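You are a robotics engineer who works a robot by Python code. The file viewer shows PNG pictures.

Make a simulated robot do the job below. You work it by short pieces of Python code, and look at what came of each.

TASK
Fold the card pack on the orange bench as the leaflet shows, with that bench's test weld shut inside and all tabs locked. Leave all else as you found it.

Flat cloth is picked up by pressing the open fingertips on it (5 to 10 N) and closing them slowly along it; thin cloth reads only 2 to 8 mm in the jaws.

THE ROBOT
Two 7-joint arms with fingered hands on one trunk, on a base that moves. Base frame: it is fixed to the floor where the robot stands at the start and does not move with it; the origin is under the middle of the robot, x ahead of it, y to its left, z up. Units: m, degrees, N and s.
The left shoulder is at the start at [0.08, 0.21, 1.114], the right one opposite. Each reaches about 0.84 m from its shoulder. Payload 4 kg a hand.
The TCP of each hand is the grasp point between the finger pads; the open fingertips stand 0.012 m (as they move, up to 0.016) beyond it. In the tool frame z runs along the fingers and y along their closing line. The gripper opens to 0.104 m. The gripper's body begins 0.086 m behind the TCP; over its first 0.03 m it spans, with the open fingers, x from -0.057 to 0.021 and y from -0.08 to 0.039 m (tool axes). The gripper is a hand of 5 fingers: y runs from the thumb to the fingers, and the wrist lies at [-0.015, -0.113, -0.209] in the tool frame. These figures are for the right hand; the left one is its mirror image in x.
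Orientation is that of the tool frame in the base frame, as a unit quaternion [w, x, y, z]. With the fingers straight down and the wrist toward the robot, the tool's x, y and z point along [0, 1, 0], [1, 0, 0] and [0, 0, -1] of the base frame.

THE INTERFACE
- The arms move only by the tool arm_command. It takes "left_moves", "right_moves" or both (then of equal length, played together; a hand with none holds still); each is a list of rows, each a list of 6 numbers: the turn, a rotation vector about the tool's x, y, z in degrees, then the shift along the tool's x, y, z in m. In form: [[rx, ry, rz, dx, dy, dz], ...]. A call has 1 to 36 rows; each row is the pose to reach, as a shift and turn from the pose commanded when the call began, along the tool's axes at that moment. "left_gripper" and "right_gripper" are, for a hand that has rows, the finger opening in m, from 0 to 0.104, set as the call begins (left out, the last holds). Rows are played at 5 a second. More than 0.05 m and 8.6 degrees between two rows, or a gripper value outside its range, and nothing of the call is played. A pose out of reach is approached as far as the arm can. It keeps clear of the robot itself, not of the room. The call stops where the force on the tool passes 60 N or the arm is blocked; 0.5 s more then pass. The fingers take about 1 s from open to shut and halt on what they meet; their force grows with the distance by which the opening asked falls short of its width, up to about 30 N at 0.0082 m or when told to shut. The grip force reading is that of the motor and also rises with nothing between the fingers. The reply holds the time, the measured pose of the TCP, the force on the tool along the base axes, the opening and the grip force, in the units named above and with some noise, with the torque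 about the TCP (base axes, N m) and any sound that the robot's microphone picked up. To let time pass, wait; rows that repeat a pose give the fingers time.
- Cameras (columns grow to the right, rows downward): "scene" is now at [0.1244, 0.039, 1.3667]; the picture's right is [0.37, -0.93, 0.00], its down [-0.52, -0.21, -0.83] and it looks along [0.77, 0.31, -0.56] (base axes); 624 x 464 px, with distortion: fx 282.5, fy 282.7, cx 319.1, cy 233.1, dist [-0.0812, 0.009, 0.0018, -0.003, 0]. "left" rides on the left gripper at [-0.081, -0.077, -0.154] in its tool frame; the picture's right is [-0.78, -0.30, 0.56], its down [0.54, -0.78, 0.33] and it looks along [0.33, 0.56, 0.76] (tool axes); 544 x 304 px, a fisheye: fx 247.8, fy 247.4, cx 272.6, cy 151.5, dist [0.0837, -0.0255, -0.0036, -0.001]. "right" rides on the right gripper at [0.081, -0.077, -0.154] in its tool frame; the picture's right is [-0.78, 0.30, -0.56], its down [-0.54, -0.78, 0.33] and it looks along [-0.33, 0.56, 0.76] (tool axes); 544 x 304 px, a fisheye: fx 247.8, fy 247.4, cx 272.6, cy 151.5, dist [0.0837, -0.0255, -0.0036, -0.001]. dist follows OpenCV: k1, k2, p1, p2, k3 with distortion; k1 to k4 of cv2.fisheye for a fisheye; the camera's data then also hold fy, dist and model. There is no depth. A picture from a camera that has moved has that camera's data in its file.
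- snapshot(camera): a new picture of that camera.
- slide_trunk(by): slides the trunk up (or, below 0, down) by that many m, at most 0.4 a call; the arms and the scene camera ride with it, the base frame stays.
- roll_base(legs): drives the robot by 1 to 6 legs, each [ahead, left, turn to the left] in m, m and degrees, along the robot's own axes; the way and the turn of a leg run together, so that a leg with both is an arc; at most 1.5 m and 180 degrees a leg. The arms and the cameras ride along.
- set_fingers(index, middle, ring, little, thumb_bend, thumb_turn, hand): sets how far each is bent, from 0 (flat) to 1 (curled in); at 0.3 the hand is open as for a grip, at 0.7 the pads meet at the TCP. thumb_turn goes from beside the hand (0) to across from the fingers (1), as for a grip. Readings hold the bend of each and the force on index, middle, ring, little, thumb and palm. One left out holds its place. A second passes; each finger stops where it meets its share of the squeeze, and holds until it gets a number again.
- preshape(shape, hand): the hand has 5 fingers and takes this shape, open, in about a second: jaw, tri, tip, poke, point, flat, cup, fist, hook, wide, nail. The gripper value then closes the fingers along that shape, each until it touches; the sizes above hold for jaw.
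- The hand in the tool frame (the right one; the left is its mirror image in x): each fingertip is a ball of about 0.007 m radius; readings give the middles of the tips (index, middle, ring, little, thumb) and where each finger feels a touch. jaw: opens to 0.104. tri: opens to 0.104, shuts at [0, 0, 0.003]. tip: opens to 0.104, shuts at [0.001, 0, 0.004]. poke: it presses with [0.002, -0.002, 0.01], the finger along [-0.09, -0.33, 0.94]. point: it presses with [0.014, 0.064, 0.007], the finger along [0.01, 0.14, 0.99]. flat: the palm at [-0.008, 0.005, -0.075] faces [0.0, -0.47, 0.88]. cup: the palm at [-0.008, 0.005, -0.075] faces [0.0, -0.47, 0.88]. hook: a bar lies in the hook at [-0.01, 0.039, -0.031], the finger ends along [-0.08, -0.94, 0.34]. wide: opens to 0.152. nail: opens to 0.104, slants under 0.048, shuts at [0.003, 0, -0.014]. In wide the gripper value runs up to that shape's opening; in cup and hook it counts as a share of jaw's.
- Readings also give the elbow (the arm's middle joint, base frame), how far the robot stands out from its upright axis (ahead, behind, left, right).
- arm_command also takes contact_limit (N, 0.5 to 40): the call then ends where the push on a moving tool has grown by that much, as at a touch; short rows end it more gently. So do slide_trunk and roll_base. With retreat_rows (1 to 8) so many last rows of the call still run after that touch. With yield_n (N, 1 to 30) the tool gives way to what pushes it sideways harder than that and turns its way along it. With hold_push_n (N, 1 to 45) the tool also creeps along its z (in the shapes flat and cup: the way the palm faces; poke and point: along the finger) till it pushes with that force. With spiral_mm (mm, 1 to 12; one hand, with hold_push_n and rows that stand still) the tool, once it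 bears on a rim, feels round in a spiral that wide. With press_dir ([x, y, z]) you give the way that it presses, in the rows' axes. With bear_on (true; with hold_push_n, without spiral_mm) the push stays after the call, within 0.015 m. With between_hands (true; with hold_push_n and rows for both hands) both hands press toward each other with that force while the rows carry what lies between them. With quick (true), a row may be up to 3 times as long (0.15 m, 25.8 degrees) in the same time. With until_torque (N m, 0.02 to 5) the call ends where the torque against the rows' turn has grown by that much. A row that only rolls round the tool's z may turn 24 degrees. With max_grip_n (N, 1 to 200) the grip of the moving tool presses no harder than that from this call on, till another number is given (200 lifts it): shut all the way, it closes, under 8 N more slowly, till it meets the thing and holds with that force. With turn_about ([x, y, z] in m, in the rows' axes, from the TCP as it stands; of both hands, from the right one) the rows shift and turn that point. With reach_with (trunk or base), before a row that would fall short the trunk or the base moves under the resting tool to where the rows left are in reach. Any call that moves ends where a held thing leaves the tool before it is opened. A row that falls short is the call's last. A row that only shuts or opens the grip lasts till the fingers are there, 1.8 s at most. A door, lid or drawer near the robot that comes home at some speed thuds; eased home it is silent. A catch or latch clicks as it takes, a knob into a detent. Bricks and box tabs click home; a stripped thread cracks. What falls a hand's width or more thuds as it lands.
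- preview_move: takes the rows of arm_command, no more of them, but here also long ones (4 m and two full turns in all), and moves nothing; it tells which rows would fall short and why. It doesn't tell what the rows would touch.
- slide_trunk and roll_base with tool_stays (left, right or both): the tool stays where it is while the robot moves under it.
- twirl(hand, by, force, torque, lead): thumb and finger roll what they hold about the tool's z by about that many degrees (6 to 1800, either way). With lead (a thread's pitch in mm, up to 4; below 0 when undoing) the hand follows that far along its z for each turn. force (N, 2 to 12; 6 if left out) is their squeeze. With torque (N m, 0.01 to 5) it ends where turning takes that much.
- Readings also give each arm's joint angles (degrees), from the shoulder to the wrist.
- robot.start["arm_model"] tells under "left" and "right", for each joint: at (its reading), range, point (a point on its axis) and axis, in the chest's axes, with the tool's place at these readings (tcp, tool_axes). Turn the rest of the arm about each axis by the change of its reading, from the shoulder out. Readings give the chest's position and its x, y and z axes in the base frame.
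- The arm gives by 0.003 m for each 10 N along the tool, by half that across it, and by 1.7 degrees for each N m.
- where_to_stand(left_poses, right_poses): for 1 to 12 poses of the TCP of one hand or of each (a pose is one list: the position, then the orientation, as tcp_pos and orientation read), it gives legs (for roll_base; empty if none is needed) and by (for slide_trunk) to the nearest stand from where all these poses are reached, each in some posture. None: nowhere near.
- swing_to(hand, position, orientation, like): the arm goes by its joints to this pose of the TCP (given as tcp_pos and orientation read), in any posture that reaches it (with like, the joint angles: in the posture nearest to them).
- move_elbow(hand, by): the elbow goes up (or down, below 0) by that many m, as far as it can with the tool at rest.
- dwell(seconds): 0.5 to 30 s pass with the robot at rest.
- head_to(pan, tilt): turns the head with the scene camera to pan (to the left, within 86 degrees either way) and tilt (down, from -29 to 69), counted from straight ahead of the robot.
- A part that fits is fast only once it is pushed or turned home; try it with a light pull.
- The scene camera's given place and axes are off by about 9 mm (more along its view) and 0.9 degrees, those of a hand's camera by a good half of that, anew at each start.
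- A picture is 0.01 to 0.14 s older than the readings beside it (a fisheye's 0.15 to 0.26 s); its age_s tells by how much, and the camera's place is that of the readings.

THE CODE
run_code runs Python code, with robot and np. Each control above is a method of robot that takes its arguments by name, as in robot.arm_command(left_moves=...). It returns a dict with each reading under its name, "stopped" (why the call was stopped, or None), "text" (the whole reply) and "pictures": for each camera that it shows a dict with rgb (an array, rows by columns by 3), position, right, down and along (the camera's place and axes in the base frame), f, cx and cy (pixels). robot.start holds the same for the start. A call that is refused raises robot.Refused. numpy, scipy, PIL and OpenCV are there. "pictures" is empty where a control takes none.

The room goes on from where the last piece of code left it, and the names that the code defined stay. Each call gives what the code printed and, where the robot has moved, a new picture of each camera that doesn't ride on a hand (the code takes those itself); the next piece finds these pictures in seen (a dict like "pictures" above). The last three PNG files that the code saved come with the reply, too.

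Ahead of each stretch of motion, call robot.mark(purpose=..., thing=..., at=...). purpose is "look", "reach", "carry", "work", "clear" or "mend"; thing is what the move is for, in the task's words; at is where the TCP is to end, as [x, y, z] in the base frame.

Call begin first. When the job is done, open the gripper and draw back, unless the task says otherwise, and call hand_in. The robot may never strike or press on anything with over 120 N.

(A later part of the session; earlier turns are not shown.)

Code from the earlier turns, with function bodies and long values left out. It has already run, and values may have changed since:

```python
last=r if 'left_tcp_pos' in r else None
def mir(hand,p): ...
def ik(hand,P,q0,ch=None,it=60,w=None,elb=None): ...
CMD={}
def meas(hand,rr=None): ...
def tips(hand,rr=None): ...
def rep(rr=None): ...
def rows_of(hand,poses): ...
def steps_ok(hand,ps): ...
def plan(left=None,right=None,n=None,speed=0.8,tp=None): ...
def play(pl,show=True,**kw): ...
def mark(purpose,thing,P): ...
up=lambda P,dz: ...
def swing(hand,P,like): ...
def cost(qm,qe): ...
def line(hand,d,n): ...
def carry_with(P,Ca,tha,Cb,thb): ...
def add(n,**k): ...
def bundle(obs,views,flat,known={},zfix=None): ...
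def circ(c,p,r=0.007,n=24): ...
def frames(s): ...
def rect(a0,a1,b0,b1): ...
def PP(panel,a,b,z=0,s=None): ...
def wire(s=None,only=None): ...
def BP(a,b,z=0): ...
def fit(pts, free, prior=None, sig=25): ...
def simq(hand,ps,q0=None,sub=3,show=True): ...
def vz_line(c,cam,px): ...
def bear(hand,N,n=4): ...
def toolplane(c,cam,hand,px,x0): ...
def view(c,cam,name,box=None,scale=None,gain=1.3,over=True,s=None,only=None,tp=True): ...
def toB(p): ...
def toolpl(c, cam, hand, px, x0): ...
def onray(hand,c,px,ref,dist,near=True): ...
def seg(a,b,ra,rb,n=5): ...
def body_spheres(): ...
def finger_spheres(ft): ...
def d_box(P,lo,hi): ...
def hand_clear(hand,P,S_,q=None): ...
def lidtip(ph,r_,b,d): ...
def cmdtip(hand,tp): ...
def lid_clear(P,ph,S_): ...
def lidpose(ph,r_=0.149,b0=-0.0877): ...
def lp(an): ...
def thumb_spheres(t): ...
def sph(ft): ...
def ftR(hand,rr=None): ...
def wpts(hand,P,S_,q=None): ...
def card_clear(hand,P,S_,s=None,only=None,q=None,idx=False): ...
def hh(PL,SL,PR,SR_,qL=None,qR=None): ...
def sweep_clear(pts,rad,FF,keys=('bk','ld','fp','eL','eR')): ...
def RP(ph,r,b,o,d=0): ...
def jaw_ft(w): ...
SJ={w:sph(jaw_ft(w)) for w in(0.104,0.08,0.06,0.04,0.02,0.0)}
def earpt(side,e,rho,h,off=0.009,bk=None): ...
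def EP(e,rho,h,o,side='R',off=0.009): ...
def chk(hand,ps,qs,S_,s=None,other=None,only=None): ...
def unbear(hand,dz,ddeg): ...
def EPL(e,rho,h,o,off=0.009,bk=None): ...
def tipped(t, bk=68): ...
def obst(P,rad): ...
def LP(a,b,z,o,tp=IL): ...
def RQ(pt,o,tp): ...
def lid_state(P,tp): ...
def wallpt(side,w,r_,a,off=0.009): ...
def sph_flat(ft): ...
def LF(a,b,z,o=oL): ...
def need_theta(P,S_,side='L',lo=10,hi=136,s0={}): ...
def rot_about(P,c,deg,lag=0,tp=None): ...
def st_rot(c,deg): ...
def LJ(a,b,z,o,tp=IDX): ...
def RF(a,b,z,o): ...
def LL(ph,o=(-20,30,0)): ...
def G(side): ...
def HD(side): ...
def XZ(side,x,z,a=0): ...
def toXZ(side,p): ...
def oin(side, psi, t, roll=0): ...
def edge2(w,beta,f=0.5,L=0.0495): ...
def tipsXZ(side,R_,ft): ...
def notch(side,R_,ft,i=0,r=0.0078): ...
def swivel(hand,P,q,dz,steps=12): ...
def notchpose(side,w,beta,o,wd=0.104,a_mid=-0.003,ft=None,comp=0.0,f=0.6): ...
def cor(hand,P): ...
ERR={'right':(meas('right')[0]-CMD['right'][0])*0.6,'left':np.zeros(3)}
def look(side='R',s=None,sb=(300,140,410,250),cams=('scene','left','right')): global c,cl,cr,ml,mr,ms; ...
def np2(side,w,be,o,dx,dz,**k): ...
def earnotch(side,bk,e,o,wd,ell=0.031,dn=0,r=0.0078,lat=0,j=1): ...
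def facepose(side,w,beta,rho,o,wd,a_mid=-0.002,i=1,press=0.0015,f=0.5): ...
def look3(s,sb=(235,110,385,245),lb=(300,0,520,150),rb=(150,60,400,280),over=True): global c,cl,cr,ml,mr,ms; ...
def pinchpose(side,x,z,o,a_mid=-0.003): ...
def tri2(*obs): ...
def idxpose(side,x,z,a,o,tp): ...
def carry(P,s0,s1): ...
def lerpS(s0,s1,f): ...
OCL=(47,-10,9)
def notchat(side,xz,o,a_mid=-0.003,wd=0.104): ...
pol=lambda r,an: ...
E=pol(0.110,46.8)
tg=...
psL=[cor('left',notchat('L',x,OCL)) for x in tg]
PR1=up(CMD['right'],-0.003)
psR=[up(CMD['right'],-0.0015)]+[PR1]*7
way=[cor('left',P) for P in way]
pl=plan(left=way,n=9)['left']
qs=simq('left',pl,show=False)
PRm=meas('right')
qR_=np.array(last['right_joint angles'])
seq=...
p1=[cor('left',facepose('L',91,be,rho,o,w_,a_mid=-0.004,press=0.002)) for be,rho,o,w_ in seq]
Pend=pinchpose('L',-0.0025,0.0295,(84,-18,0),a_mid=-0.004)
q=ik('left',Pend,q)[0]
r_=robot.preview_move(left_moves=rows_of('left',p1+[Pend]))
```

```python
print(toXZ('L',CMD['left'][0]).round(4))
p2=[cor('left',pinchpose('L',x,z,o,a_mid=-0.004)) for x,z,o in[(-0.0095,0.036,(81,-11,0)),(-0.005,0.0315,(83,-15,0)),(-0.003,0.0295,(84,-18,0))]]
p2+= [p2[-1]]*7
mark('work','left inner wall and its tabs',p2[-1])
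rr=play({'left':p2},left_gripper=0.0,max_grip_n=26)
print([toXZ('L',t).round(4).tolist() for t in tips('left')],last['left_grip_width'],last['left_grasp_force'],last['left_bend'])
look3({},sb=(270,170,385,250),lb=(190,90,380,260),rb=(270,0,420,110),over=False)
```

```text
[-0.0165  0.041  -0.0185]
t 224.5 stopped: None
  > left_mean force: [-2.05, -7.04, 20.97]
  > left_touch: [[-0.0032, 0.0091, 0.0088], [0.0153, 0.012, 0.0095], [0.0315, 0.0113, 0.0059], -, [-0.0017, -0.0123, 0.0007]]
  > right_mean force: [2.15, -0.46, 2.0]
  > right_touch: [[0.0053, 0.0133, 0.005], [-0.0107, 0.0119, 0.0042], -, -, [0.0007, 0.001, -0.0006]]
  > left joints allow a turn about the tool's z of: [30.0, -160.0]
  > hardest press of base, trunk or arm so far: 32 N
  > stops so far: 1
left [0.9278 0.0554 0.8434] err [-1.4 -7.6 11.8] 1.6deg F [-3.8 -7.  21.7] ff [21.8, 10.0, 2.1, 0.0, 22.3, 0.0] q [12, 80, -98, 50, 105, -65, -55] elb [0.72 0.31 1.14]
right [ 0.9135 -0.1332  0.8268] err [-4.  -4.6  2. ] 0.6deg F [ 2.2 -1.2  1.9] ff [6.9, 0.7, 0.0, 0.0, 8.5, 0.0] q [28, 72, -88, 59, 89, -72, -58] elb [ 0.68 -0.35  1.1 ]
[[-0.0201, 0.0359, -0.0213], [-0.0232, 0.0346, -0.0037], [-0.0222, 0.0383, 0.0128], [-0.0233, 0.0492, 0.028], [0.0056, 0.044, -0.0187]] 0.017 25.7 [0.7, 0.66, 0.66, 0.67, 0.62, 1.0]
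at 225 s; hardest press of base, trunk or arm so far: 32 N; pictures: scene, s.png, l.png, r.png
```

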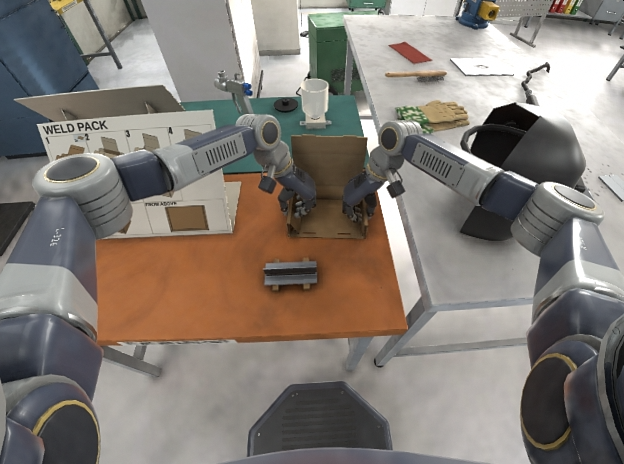

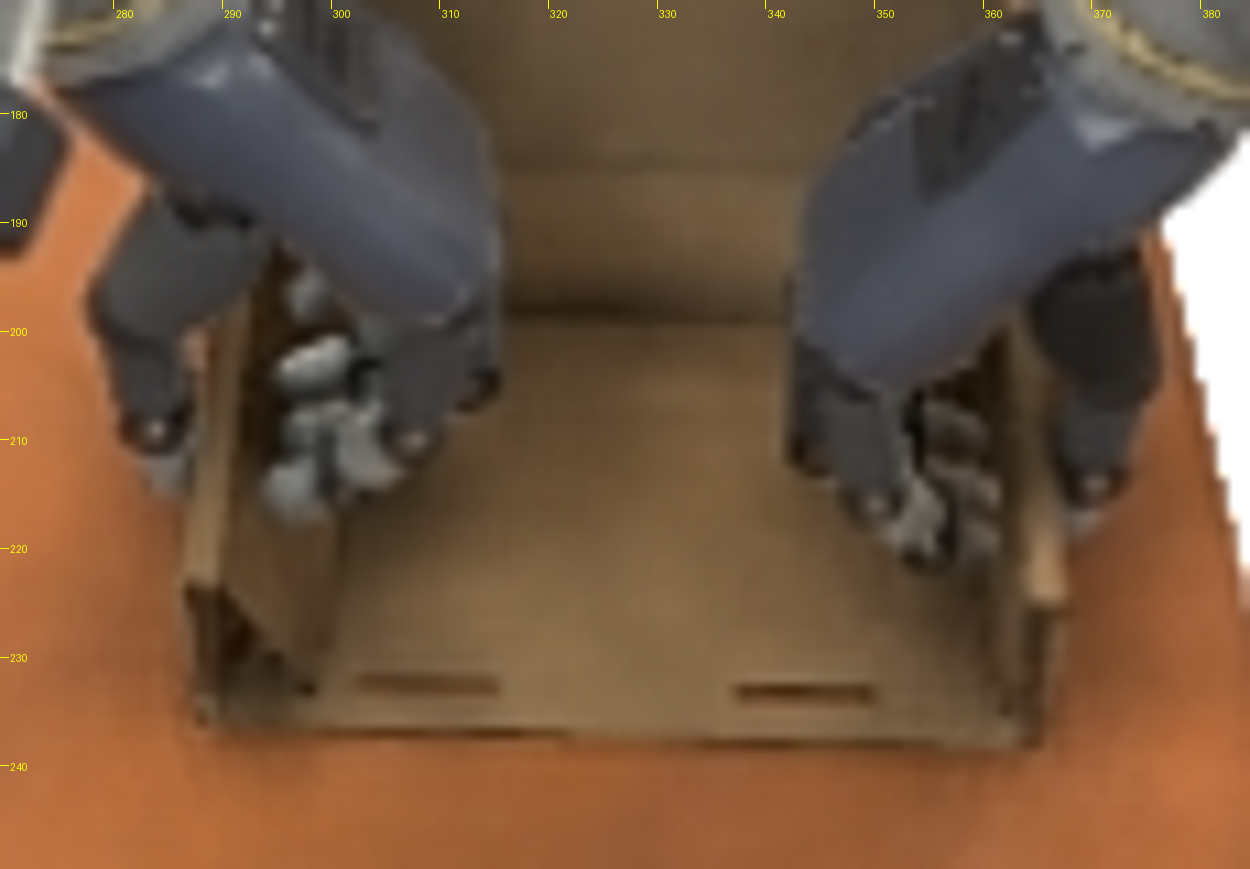

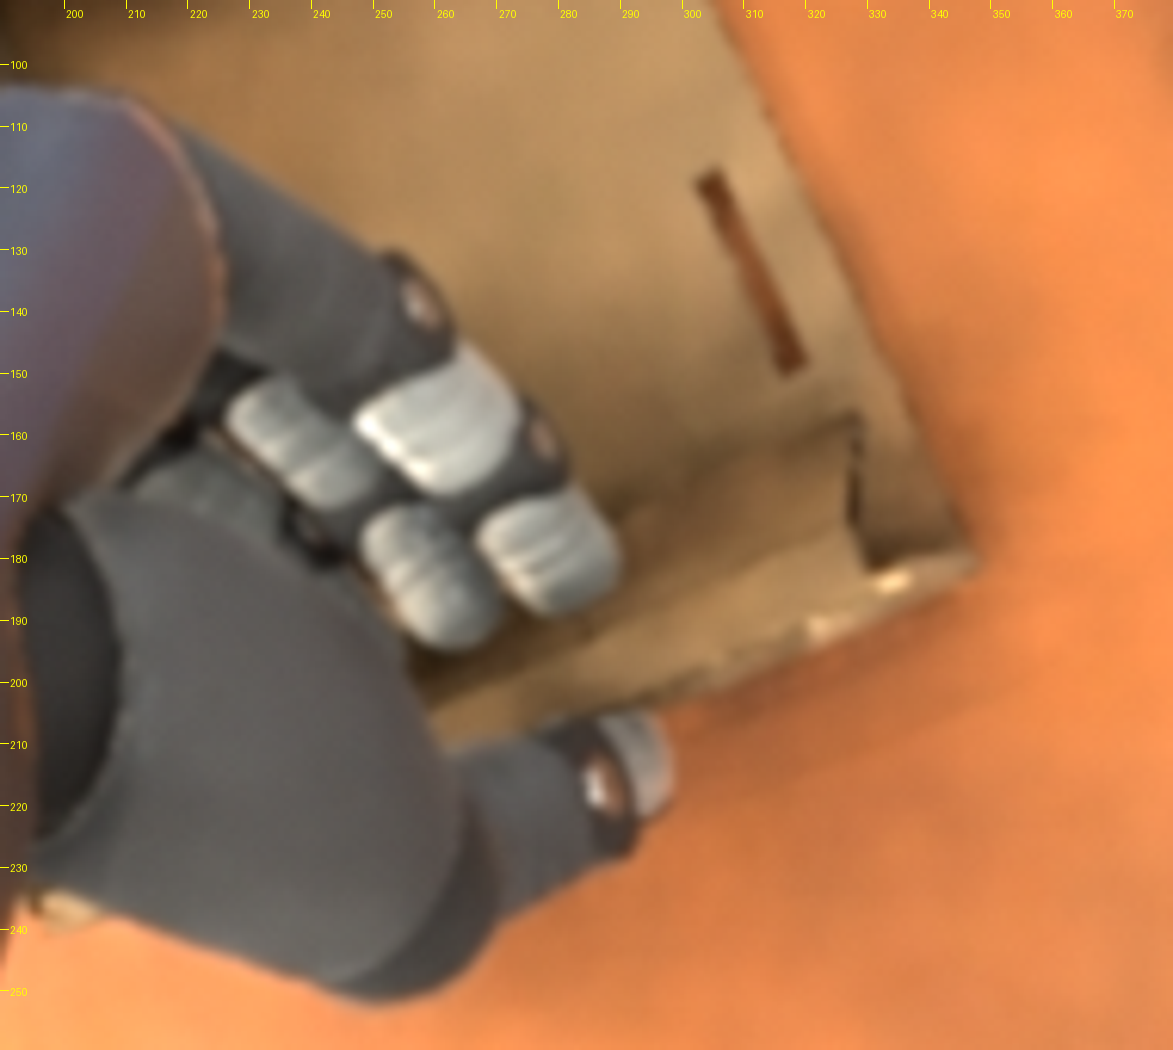

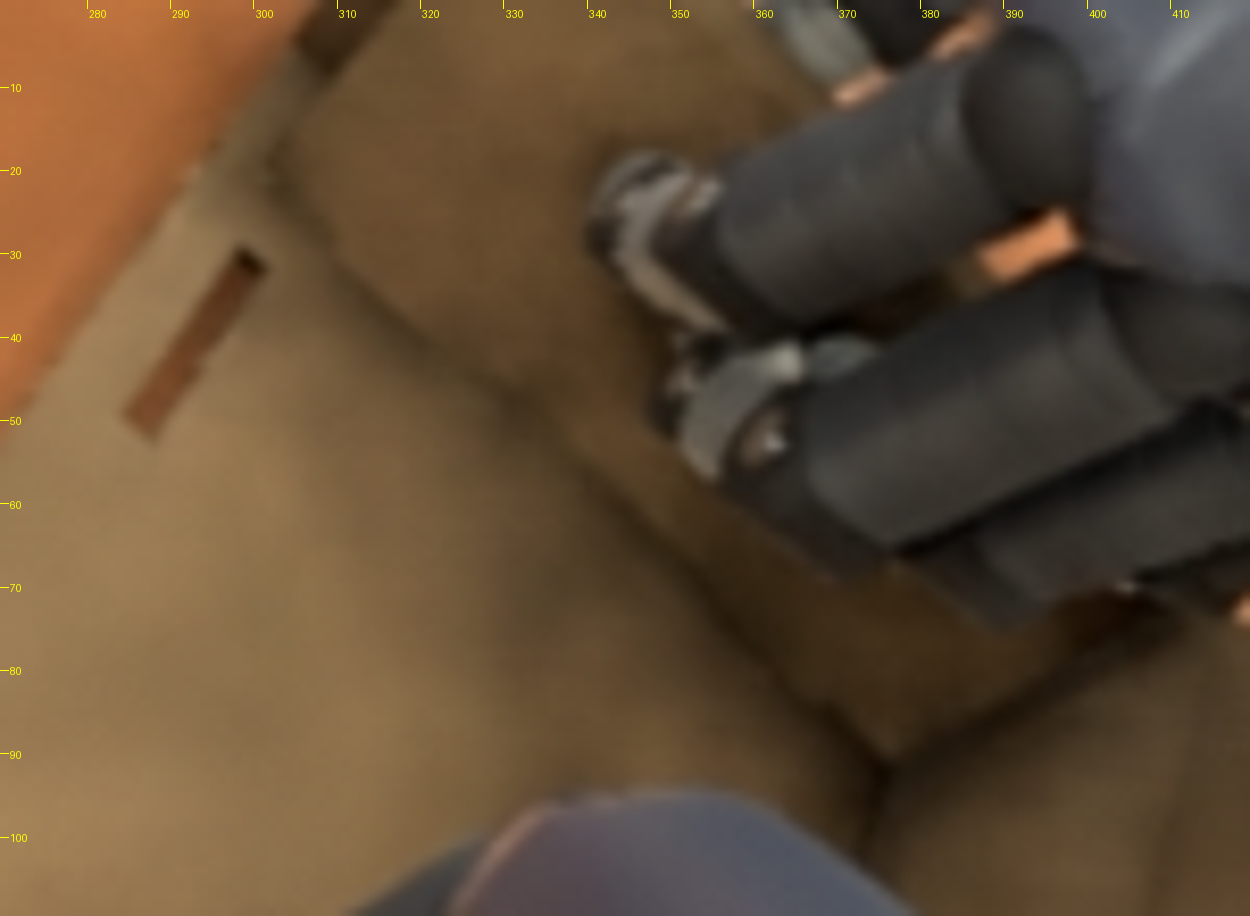

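```python
import inspect
rep()
print('CMD',CMD['left'][0], 'tips', [toXZ('L',p).round(4) for p in tips('left')])
print({k:last[k] for k in last if k.startswith('left_') and k not in('left_fingertips',)})
look3({'wL':90,'rL':88,'iL':70},sb=(200,90,400,260),lb=(200,0,544,260),rb=(100,20,450,300))
```

```text
t 224.5 stopped: None
  > left_mean force: [-2.05, -7.04, 20.97]
  > left_touch: [[-0.0032, 0.0091, 0.0088], [0.0153, 0.012, 0.0095], [0.0315, 0.0113, 0.0059], -, [-0.0017, -0.0123, 0.0007]]
  > right_mean force: [2.15, -0.46, 2.0]
  > right_touch: [[0.0053, 0.0133, 0.005], [-0.0107, 0.0119, 0.0042], -, -, [0.0007, 0.001, -0.0006]]
  > left joints allow a turn about the tool's z of: [30.0, -160.0]
  > hardest press of base, trunk or arm so far: 32 N
  > stops so far: 1
left [0.9278 0.0554 0.8434] err [-1.4 -7.6 11.8] 1.6deg F [-3.8 -7.  21.7] ff [21.8, 10.0, 2.1, 0.0, 22.3, 0.0] q [12, 80, -98, 50, 105, -65, -55] elb [0.72 0.31 1.14]
right [ 0.9135 -0.1332  0.8268] err [-4.  -4.6  2. ] 0.6deg F [ 2.2 -1.2  1.9] ff [6.9, 0.7, 0.0, 0.0, 8.5, 0.0] q [28, 72, -88, 59, 89, -72, -58] elb [ 0.68 -0.35  1.1 ]
CMD [0.9293 0.0631 0.8316] tips [array([-0.0201,  0.0359, -0.0213]), array([-0.0232,  0.0346, -0.0037]), array([-0.0222,  0.0383,  0.0128]), array([-0.0233,  0.0492,  0.028 ]), array([ 0.0056,  0.044 , -0.0187])]
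{'left_tcp_pos': [0.8529, 0.3694, 0.8434], 'left_orientation': [-0.143, 0.973, 0.18, -0.023], 'left_ft_force': [-1.2, -7.9, 21.7], 'left_mean force': [-2.05, -7.04, 20.97], 'left_torque': [-0.46, -0.18, -0.2], 'left_grip_width': 0.017, 'left_grasp_force': 25.7, 'left_shape': 'jaw', 'left_bend': [0.7, 0.66, 0.66, 0.67, 0.62, 1.0], 'left_finger forces': [21.8, 10.0, 2.1, 0.0, 22.3, 0.0], 'left_touch': [[-0.0032, 0.0091, 0.0088], [0.0153, 0.012, 0.0095], [0.0315, 0.0113, 0.0059], None, [-0.0017, -0.0123, 0.0007]], 'left_joint angles': [12.0, 80.4, -98.4, 50.5, 104.6, -64.6, -55.2], 'left_elbow': [0.5758, 0.5356, 1.1434]}
at 225 s; hardest press of base, trunk or arm so far: 32 N; pictures: s.png, l.png, r.png
```

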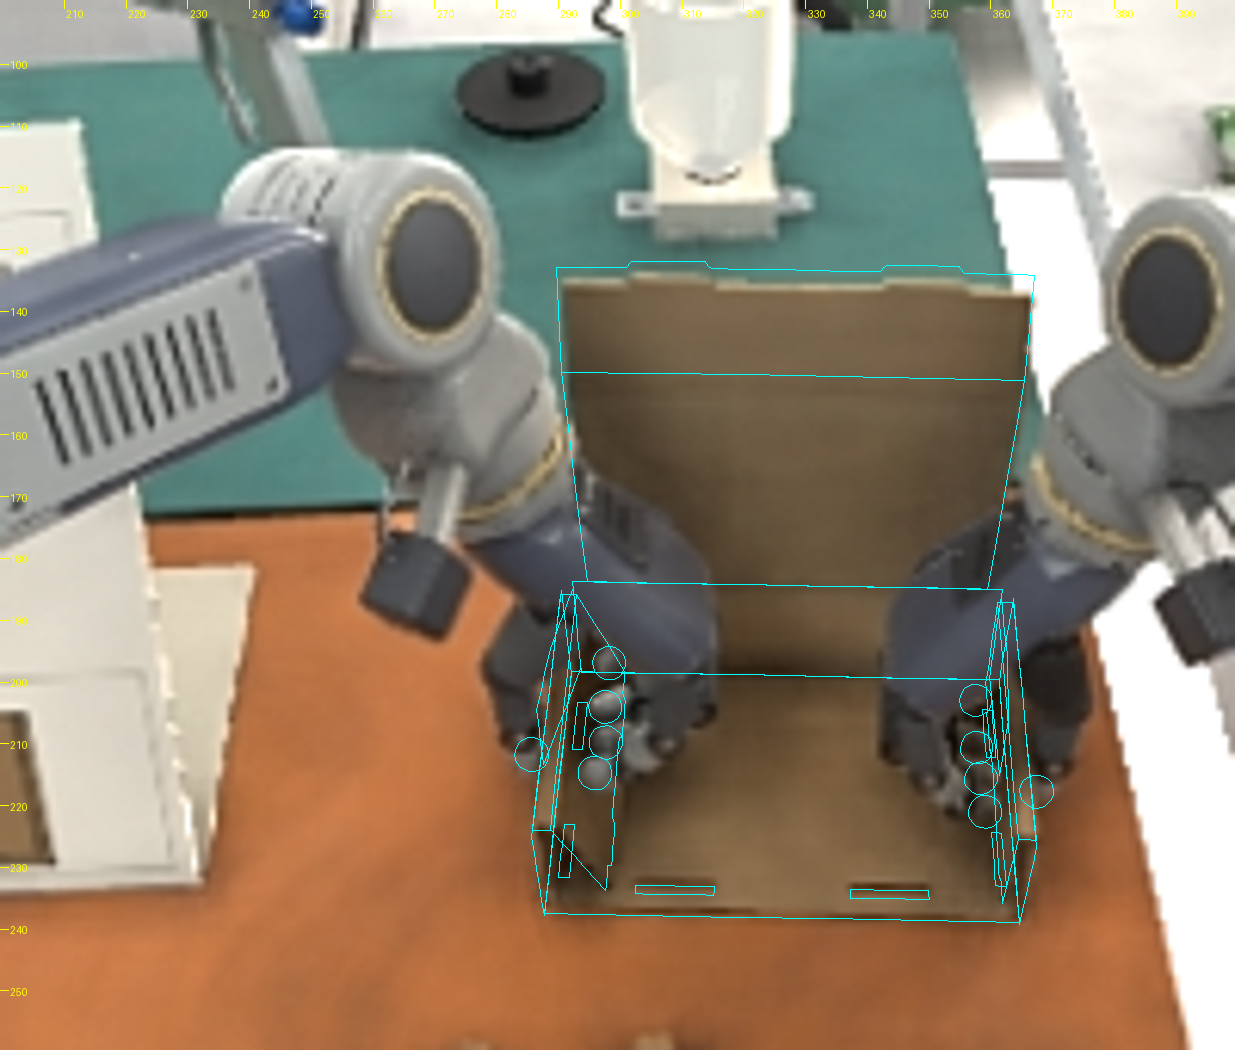

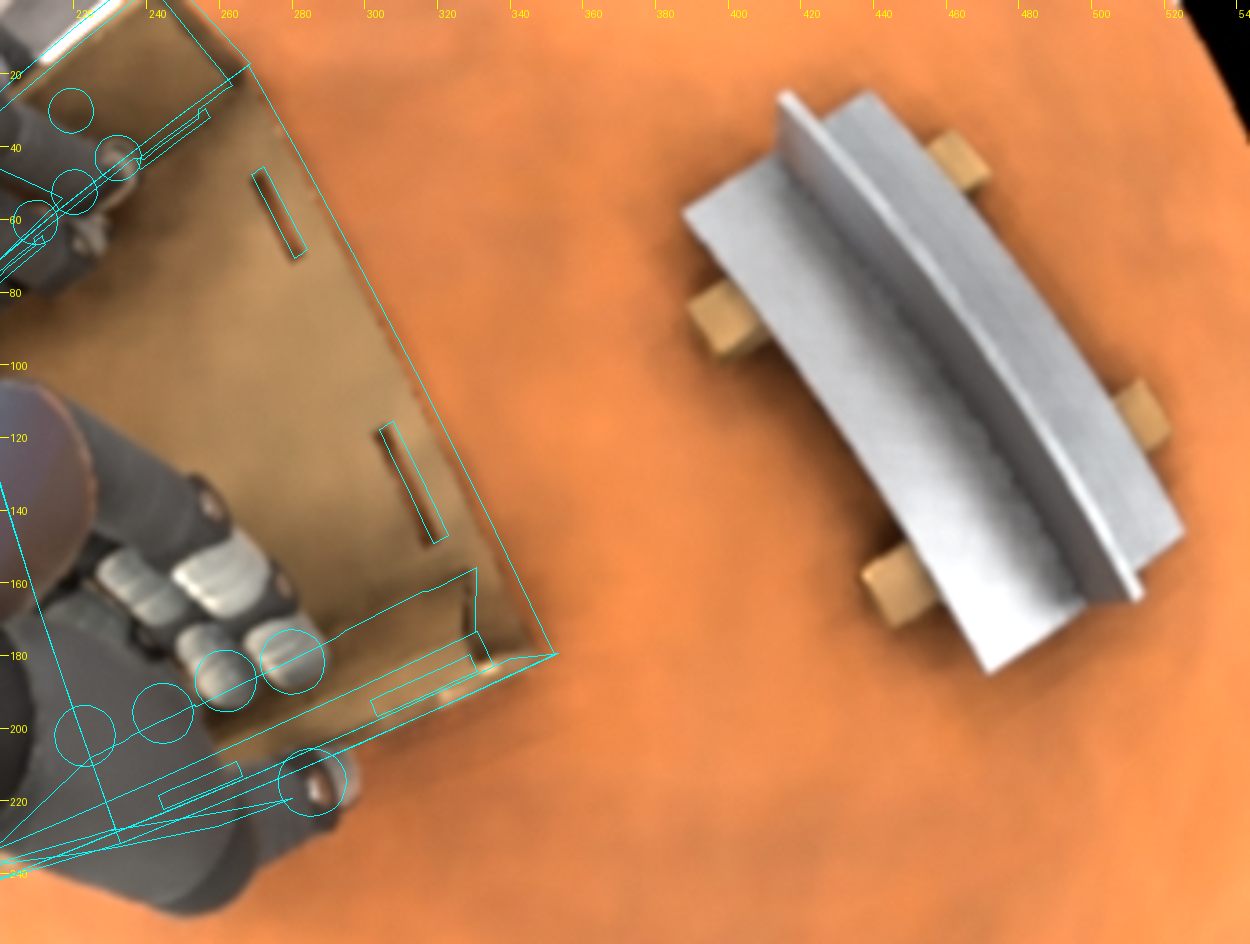

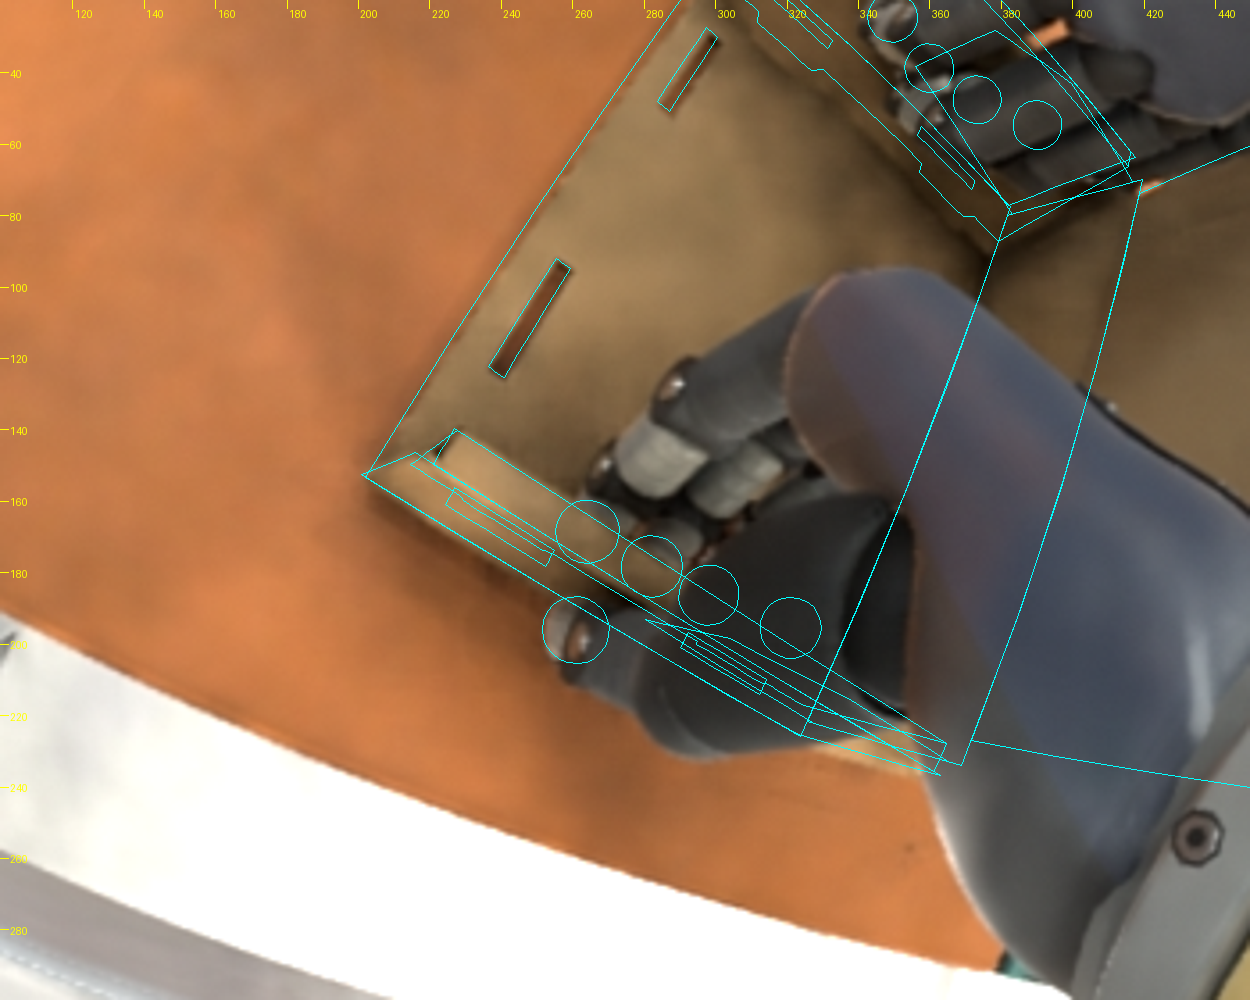

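```python
P=cor('left',pinchpose('L',-0.004,0.0295,(84,-18,0),a_mid=-0.004))
mark('work','left inner wall of the card pack',P)
rr=play({'left':[P,P,P,P]},left_gripper=0.0,max_grip_n=4)
print('tips', [toXZ('L',p).round(4) for p in tips('left')], last['left_grip_width'])
```

```text
t 225.8 stopped: None
  > left_mean force: [-0.21, -6.19, 16.81]
  > left_touch: [[-0.0051, 0.0087, 0.0077], [0.0163, 0.0143, 0.0116], [0.0317, 0.0137, 0.0078], -, [-0.0025, -0.0128, 0.0011]]
  > right_mean force: [0.77, 0.25, 2.31]
  > right_touch: [[0.0059, 0.0128, 0.0051], [-0.0112, 0.0133, 0.0054], -, -, [-0.0008, 0.0015, -0.0007]]
  > left joints allow a turn about the tool's z of: [30.0, -160.0]
  > hardest press of base, trunk or arm so far: 32 N
  > stops so far: 1
left [0.9281 0.0558 0.8398] err [-1.1 -6.2  8.2] 1.0deg F [-1.5 -6.6 12.5] ff [6.7, 2.9, 3.6, 0.0, 3.6, 0.0] q [12, 80, -99, 50, 104, -64, -55] elb [0.73 0.31 1.14]
right [ 0.9146 -0.1327  0.8261] err [-3.  -4.1  1.3] 0.7deg F [1.5 0.1 2.5] ff [7.8, 1.3, 0.1, 0.0, 7.9, 0.1] q [28, 72, -88, 59, 89, -72, -57] elb [ 0.68 -0.35  1.1 ]
tips [array([-0.0199,  0.0314, -0.0206]), array([-0.0246,  0.0296, -0.0024]), array([-0.0218,  0.0329,  0.0126]), array([-0.0228,  0.0454,  0.0283]), array([ 0.0087,  0.0406, -0.0192])] 0.0211
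at 226 s; hardest press of base, trunk or arm so far: 32 N; pictures: scene
```

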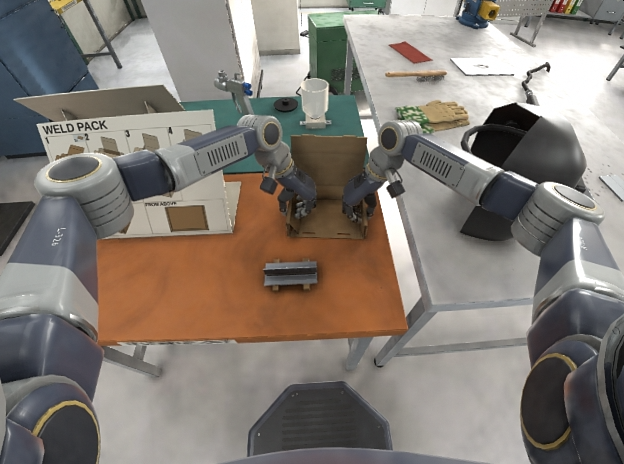

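```python
P=cor('left',pinchpose('L',-0.004,0.0285,(84,-18,0),a_mid=-0.004))
rr=play({'left':[P,P,P]},left_gripper=0.034,max_grip_n=30)
print('tips', [toXZ('L',p).round(4) for p in tips('left')], last['left_grip_width'])
look3({'wL':90,'rL':88,'iL':70},sb=(260,150,390,250),lb=(200,100,400,260),rb=(250,0,450,130))
```

```text
t 228.6 stopped: None
  > left_mean force: [0.17, -1.64, 0.87]
  > left_touch: [-, [0.0149, 0.0235, 0.0115], -, -, -]
  > right_mean force: [-0.84, 1.42, 3.71]
  > right_touch: [[0.0063, 0.0128, 0.0047], [-0.0105, 0.0121, 0.0046], -, -, [0.0001, 0.0028, 0.0007]]
  > left joints allow a turn about the tool's z of: [30.0, -160.0]
  > hardest press of base, trunk or arm so far: 32 N
  > stops so far: 1
left [0.9288 0.0598 0.8319] err [-0.4 -2.2  1.3] 0.5deg F [-1.1 -2.4 -0.7] ff [0.0, 2.0, 0.1, 0.0, 0.0, 0.1] q [12, 80, -99, 50, 103, -65, -55] elb [0.72 0.3  1.14]
right [ 0.9151 -0.1314  0.8258] err [-2.4 -2.9  1. ] 0.7deg F [-0.4  1.8  3.6] ff [8.1, 1.3, 0.0, 0.0, 8.0, 0.1] q [28, 72, -88, 59, 89, -72, -57] elb [ 0.68 -0.35  1.1 ]
tips [array([-0.0282,  0.0183, -0.0192]), array([-0.0277,  0.0162, -0.002 ]), array([-0.0267,  0.0213,  0.013 ]), array([-0.0307,  0.0323,  0.0285]), array([ 0.0189,  0.0342, -0.0179])] 0.0355
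at 229 s; hardest press of base, trunk or arm so far: 32 N; pictures: scene, s.png, l.png, r.png
```

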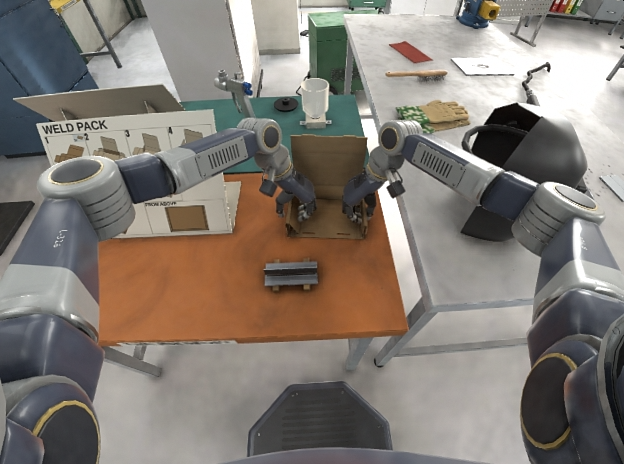

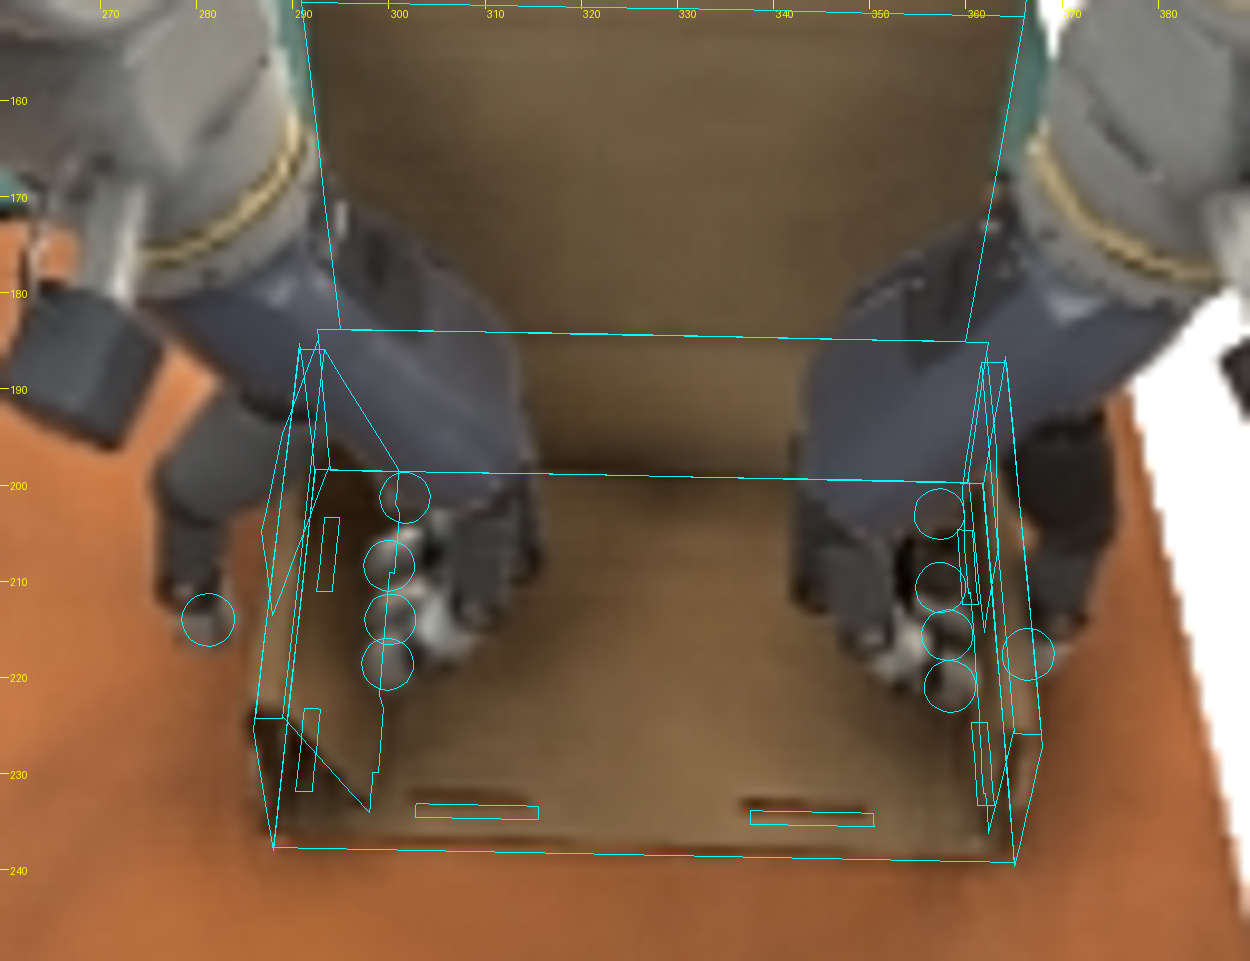

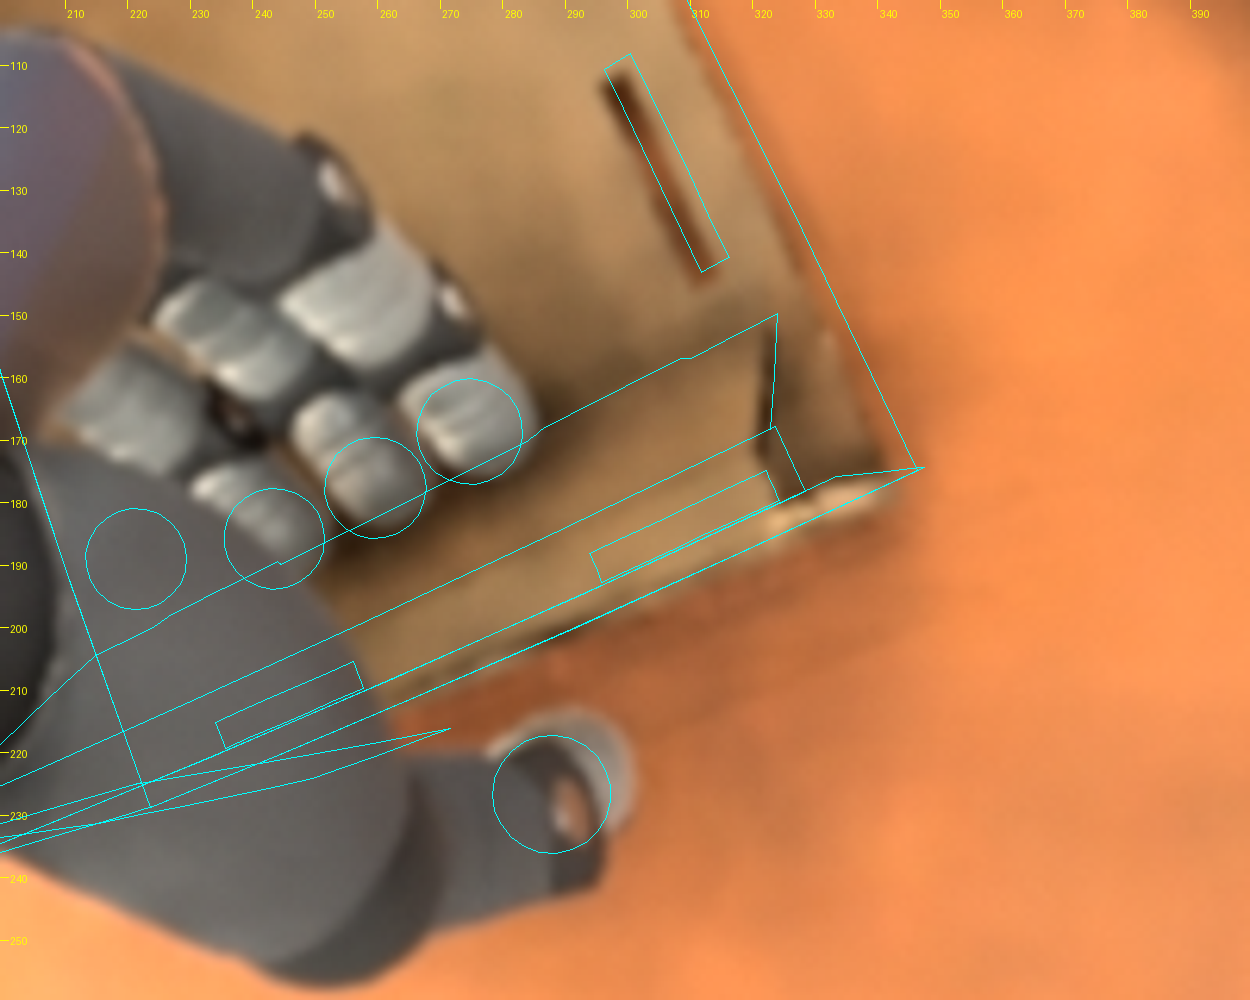

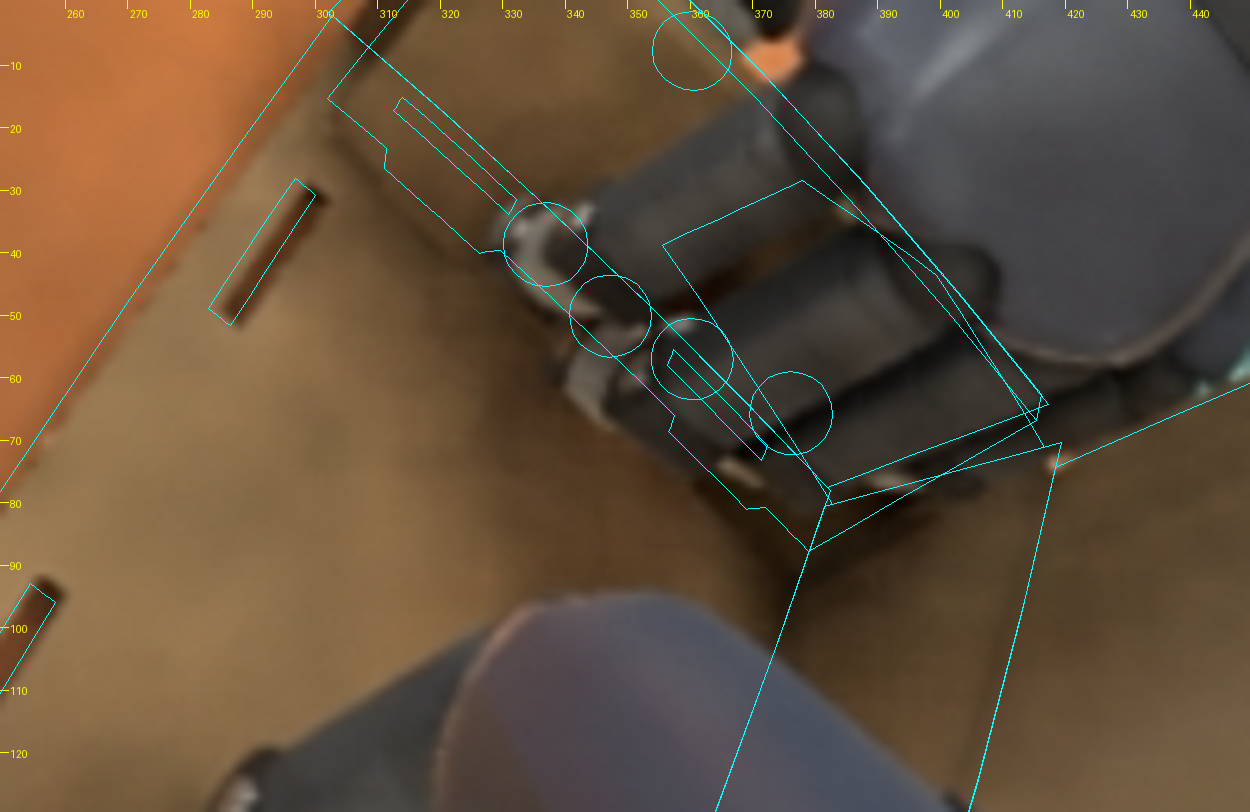

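```python
P1=cor('left',pinchpose('L',-0.004,0.029,(84,-18,0),a_mid=-0.004))
P2=cor('left',pinchpose('L',-0.003,0.030,(84,-18,0),a_mid=-0.004))
rr=play({'left':[P1]*4+[P2]*7},left_gripper=0.0,max_grip_n=30)
print('tips', [toXZ('L',p).round(4) for p in tips('left')], last['left_grip_width'])
look3({'wL':90,'rL':88,'iL':90},sb=(260,150,390,250),lb=(200,100,400,260),rb=(250,0,450,130))
```

```text
t 232.1 stopped: None
  > left_mean force: [-0.52, 0.11, 0.22]
  > left_touch: [[-0.005, 0.0105, 0.0051], [0.0122, 0.0122, 0.0034], -, [0.0428, 0.0104, -0.0099], [-0.0004, -0.0012, -0.0013]]
  > right_mean force: [0.15, 0.4, 3.49]
  > right_touch: [[0.0062, 0.012, 0.0043], [-0.0112, 0.013, 0.005], -, -, [0.0006, 0.0013, 0.0005]]
  > left joints allow a turn about the tool's z of: [30.0, -160.0]
  > hardest press of base, trunk or arm so far: 32 N
  > stops so far: 1
left [0.9284 0.0651 0.8324] err [-0.8  2.   0.3] 0.4deg F [ 0.8  4.2 -0.2] ff [6.8, 2.0, 0.2, 0.3, 13.5, 0.0] q [12, 80, -99, 50, 103, -65, -55] elb [0.73 0.31 1.14]
right [ 0.9175 -0.1334  0.8266] err [-0.  -4.8  1.8] 0.9deg F [ 0.3 -3.1  4. ] ff [6.2, 0.6, 0.0, 0.1, 9.8, 0.0] q [28, 72, -88, 59, 89, -73, -57] elb [ 0.69 -0.35  1.09]
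tips [array([-0.0141,  0.024 , -0.0215]), array([-0.016 ,  0.0228, -0.0032]), array([-0.0162,  0.0255,  0.0126]), array([-0.0161,  0.0365,  0.0277]), array([ 0.005 ,  0.0317, -0.018 ])] 0.0204
at 232 s; hardest press of base, trunk or arm so far: 32 N; pictures: scene, s.png, l.png, r.png
```

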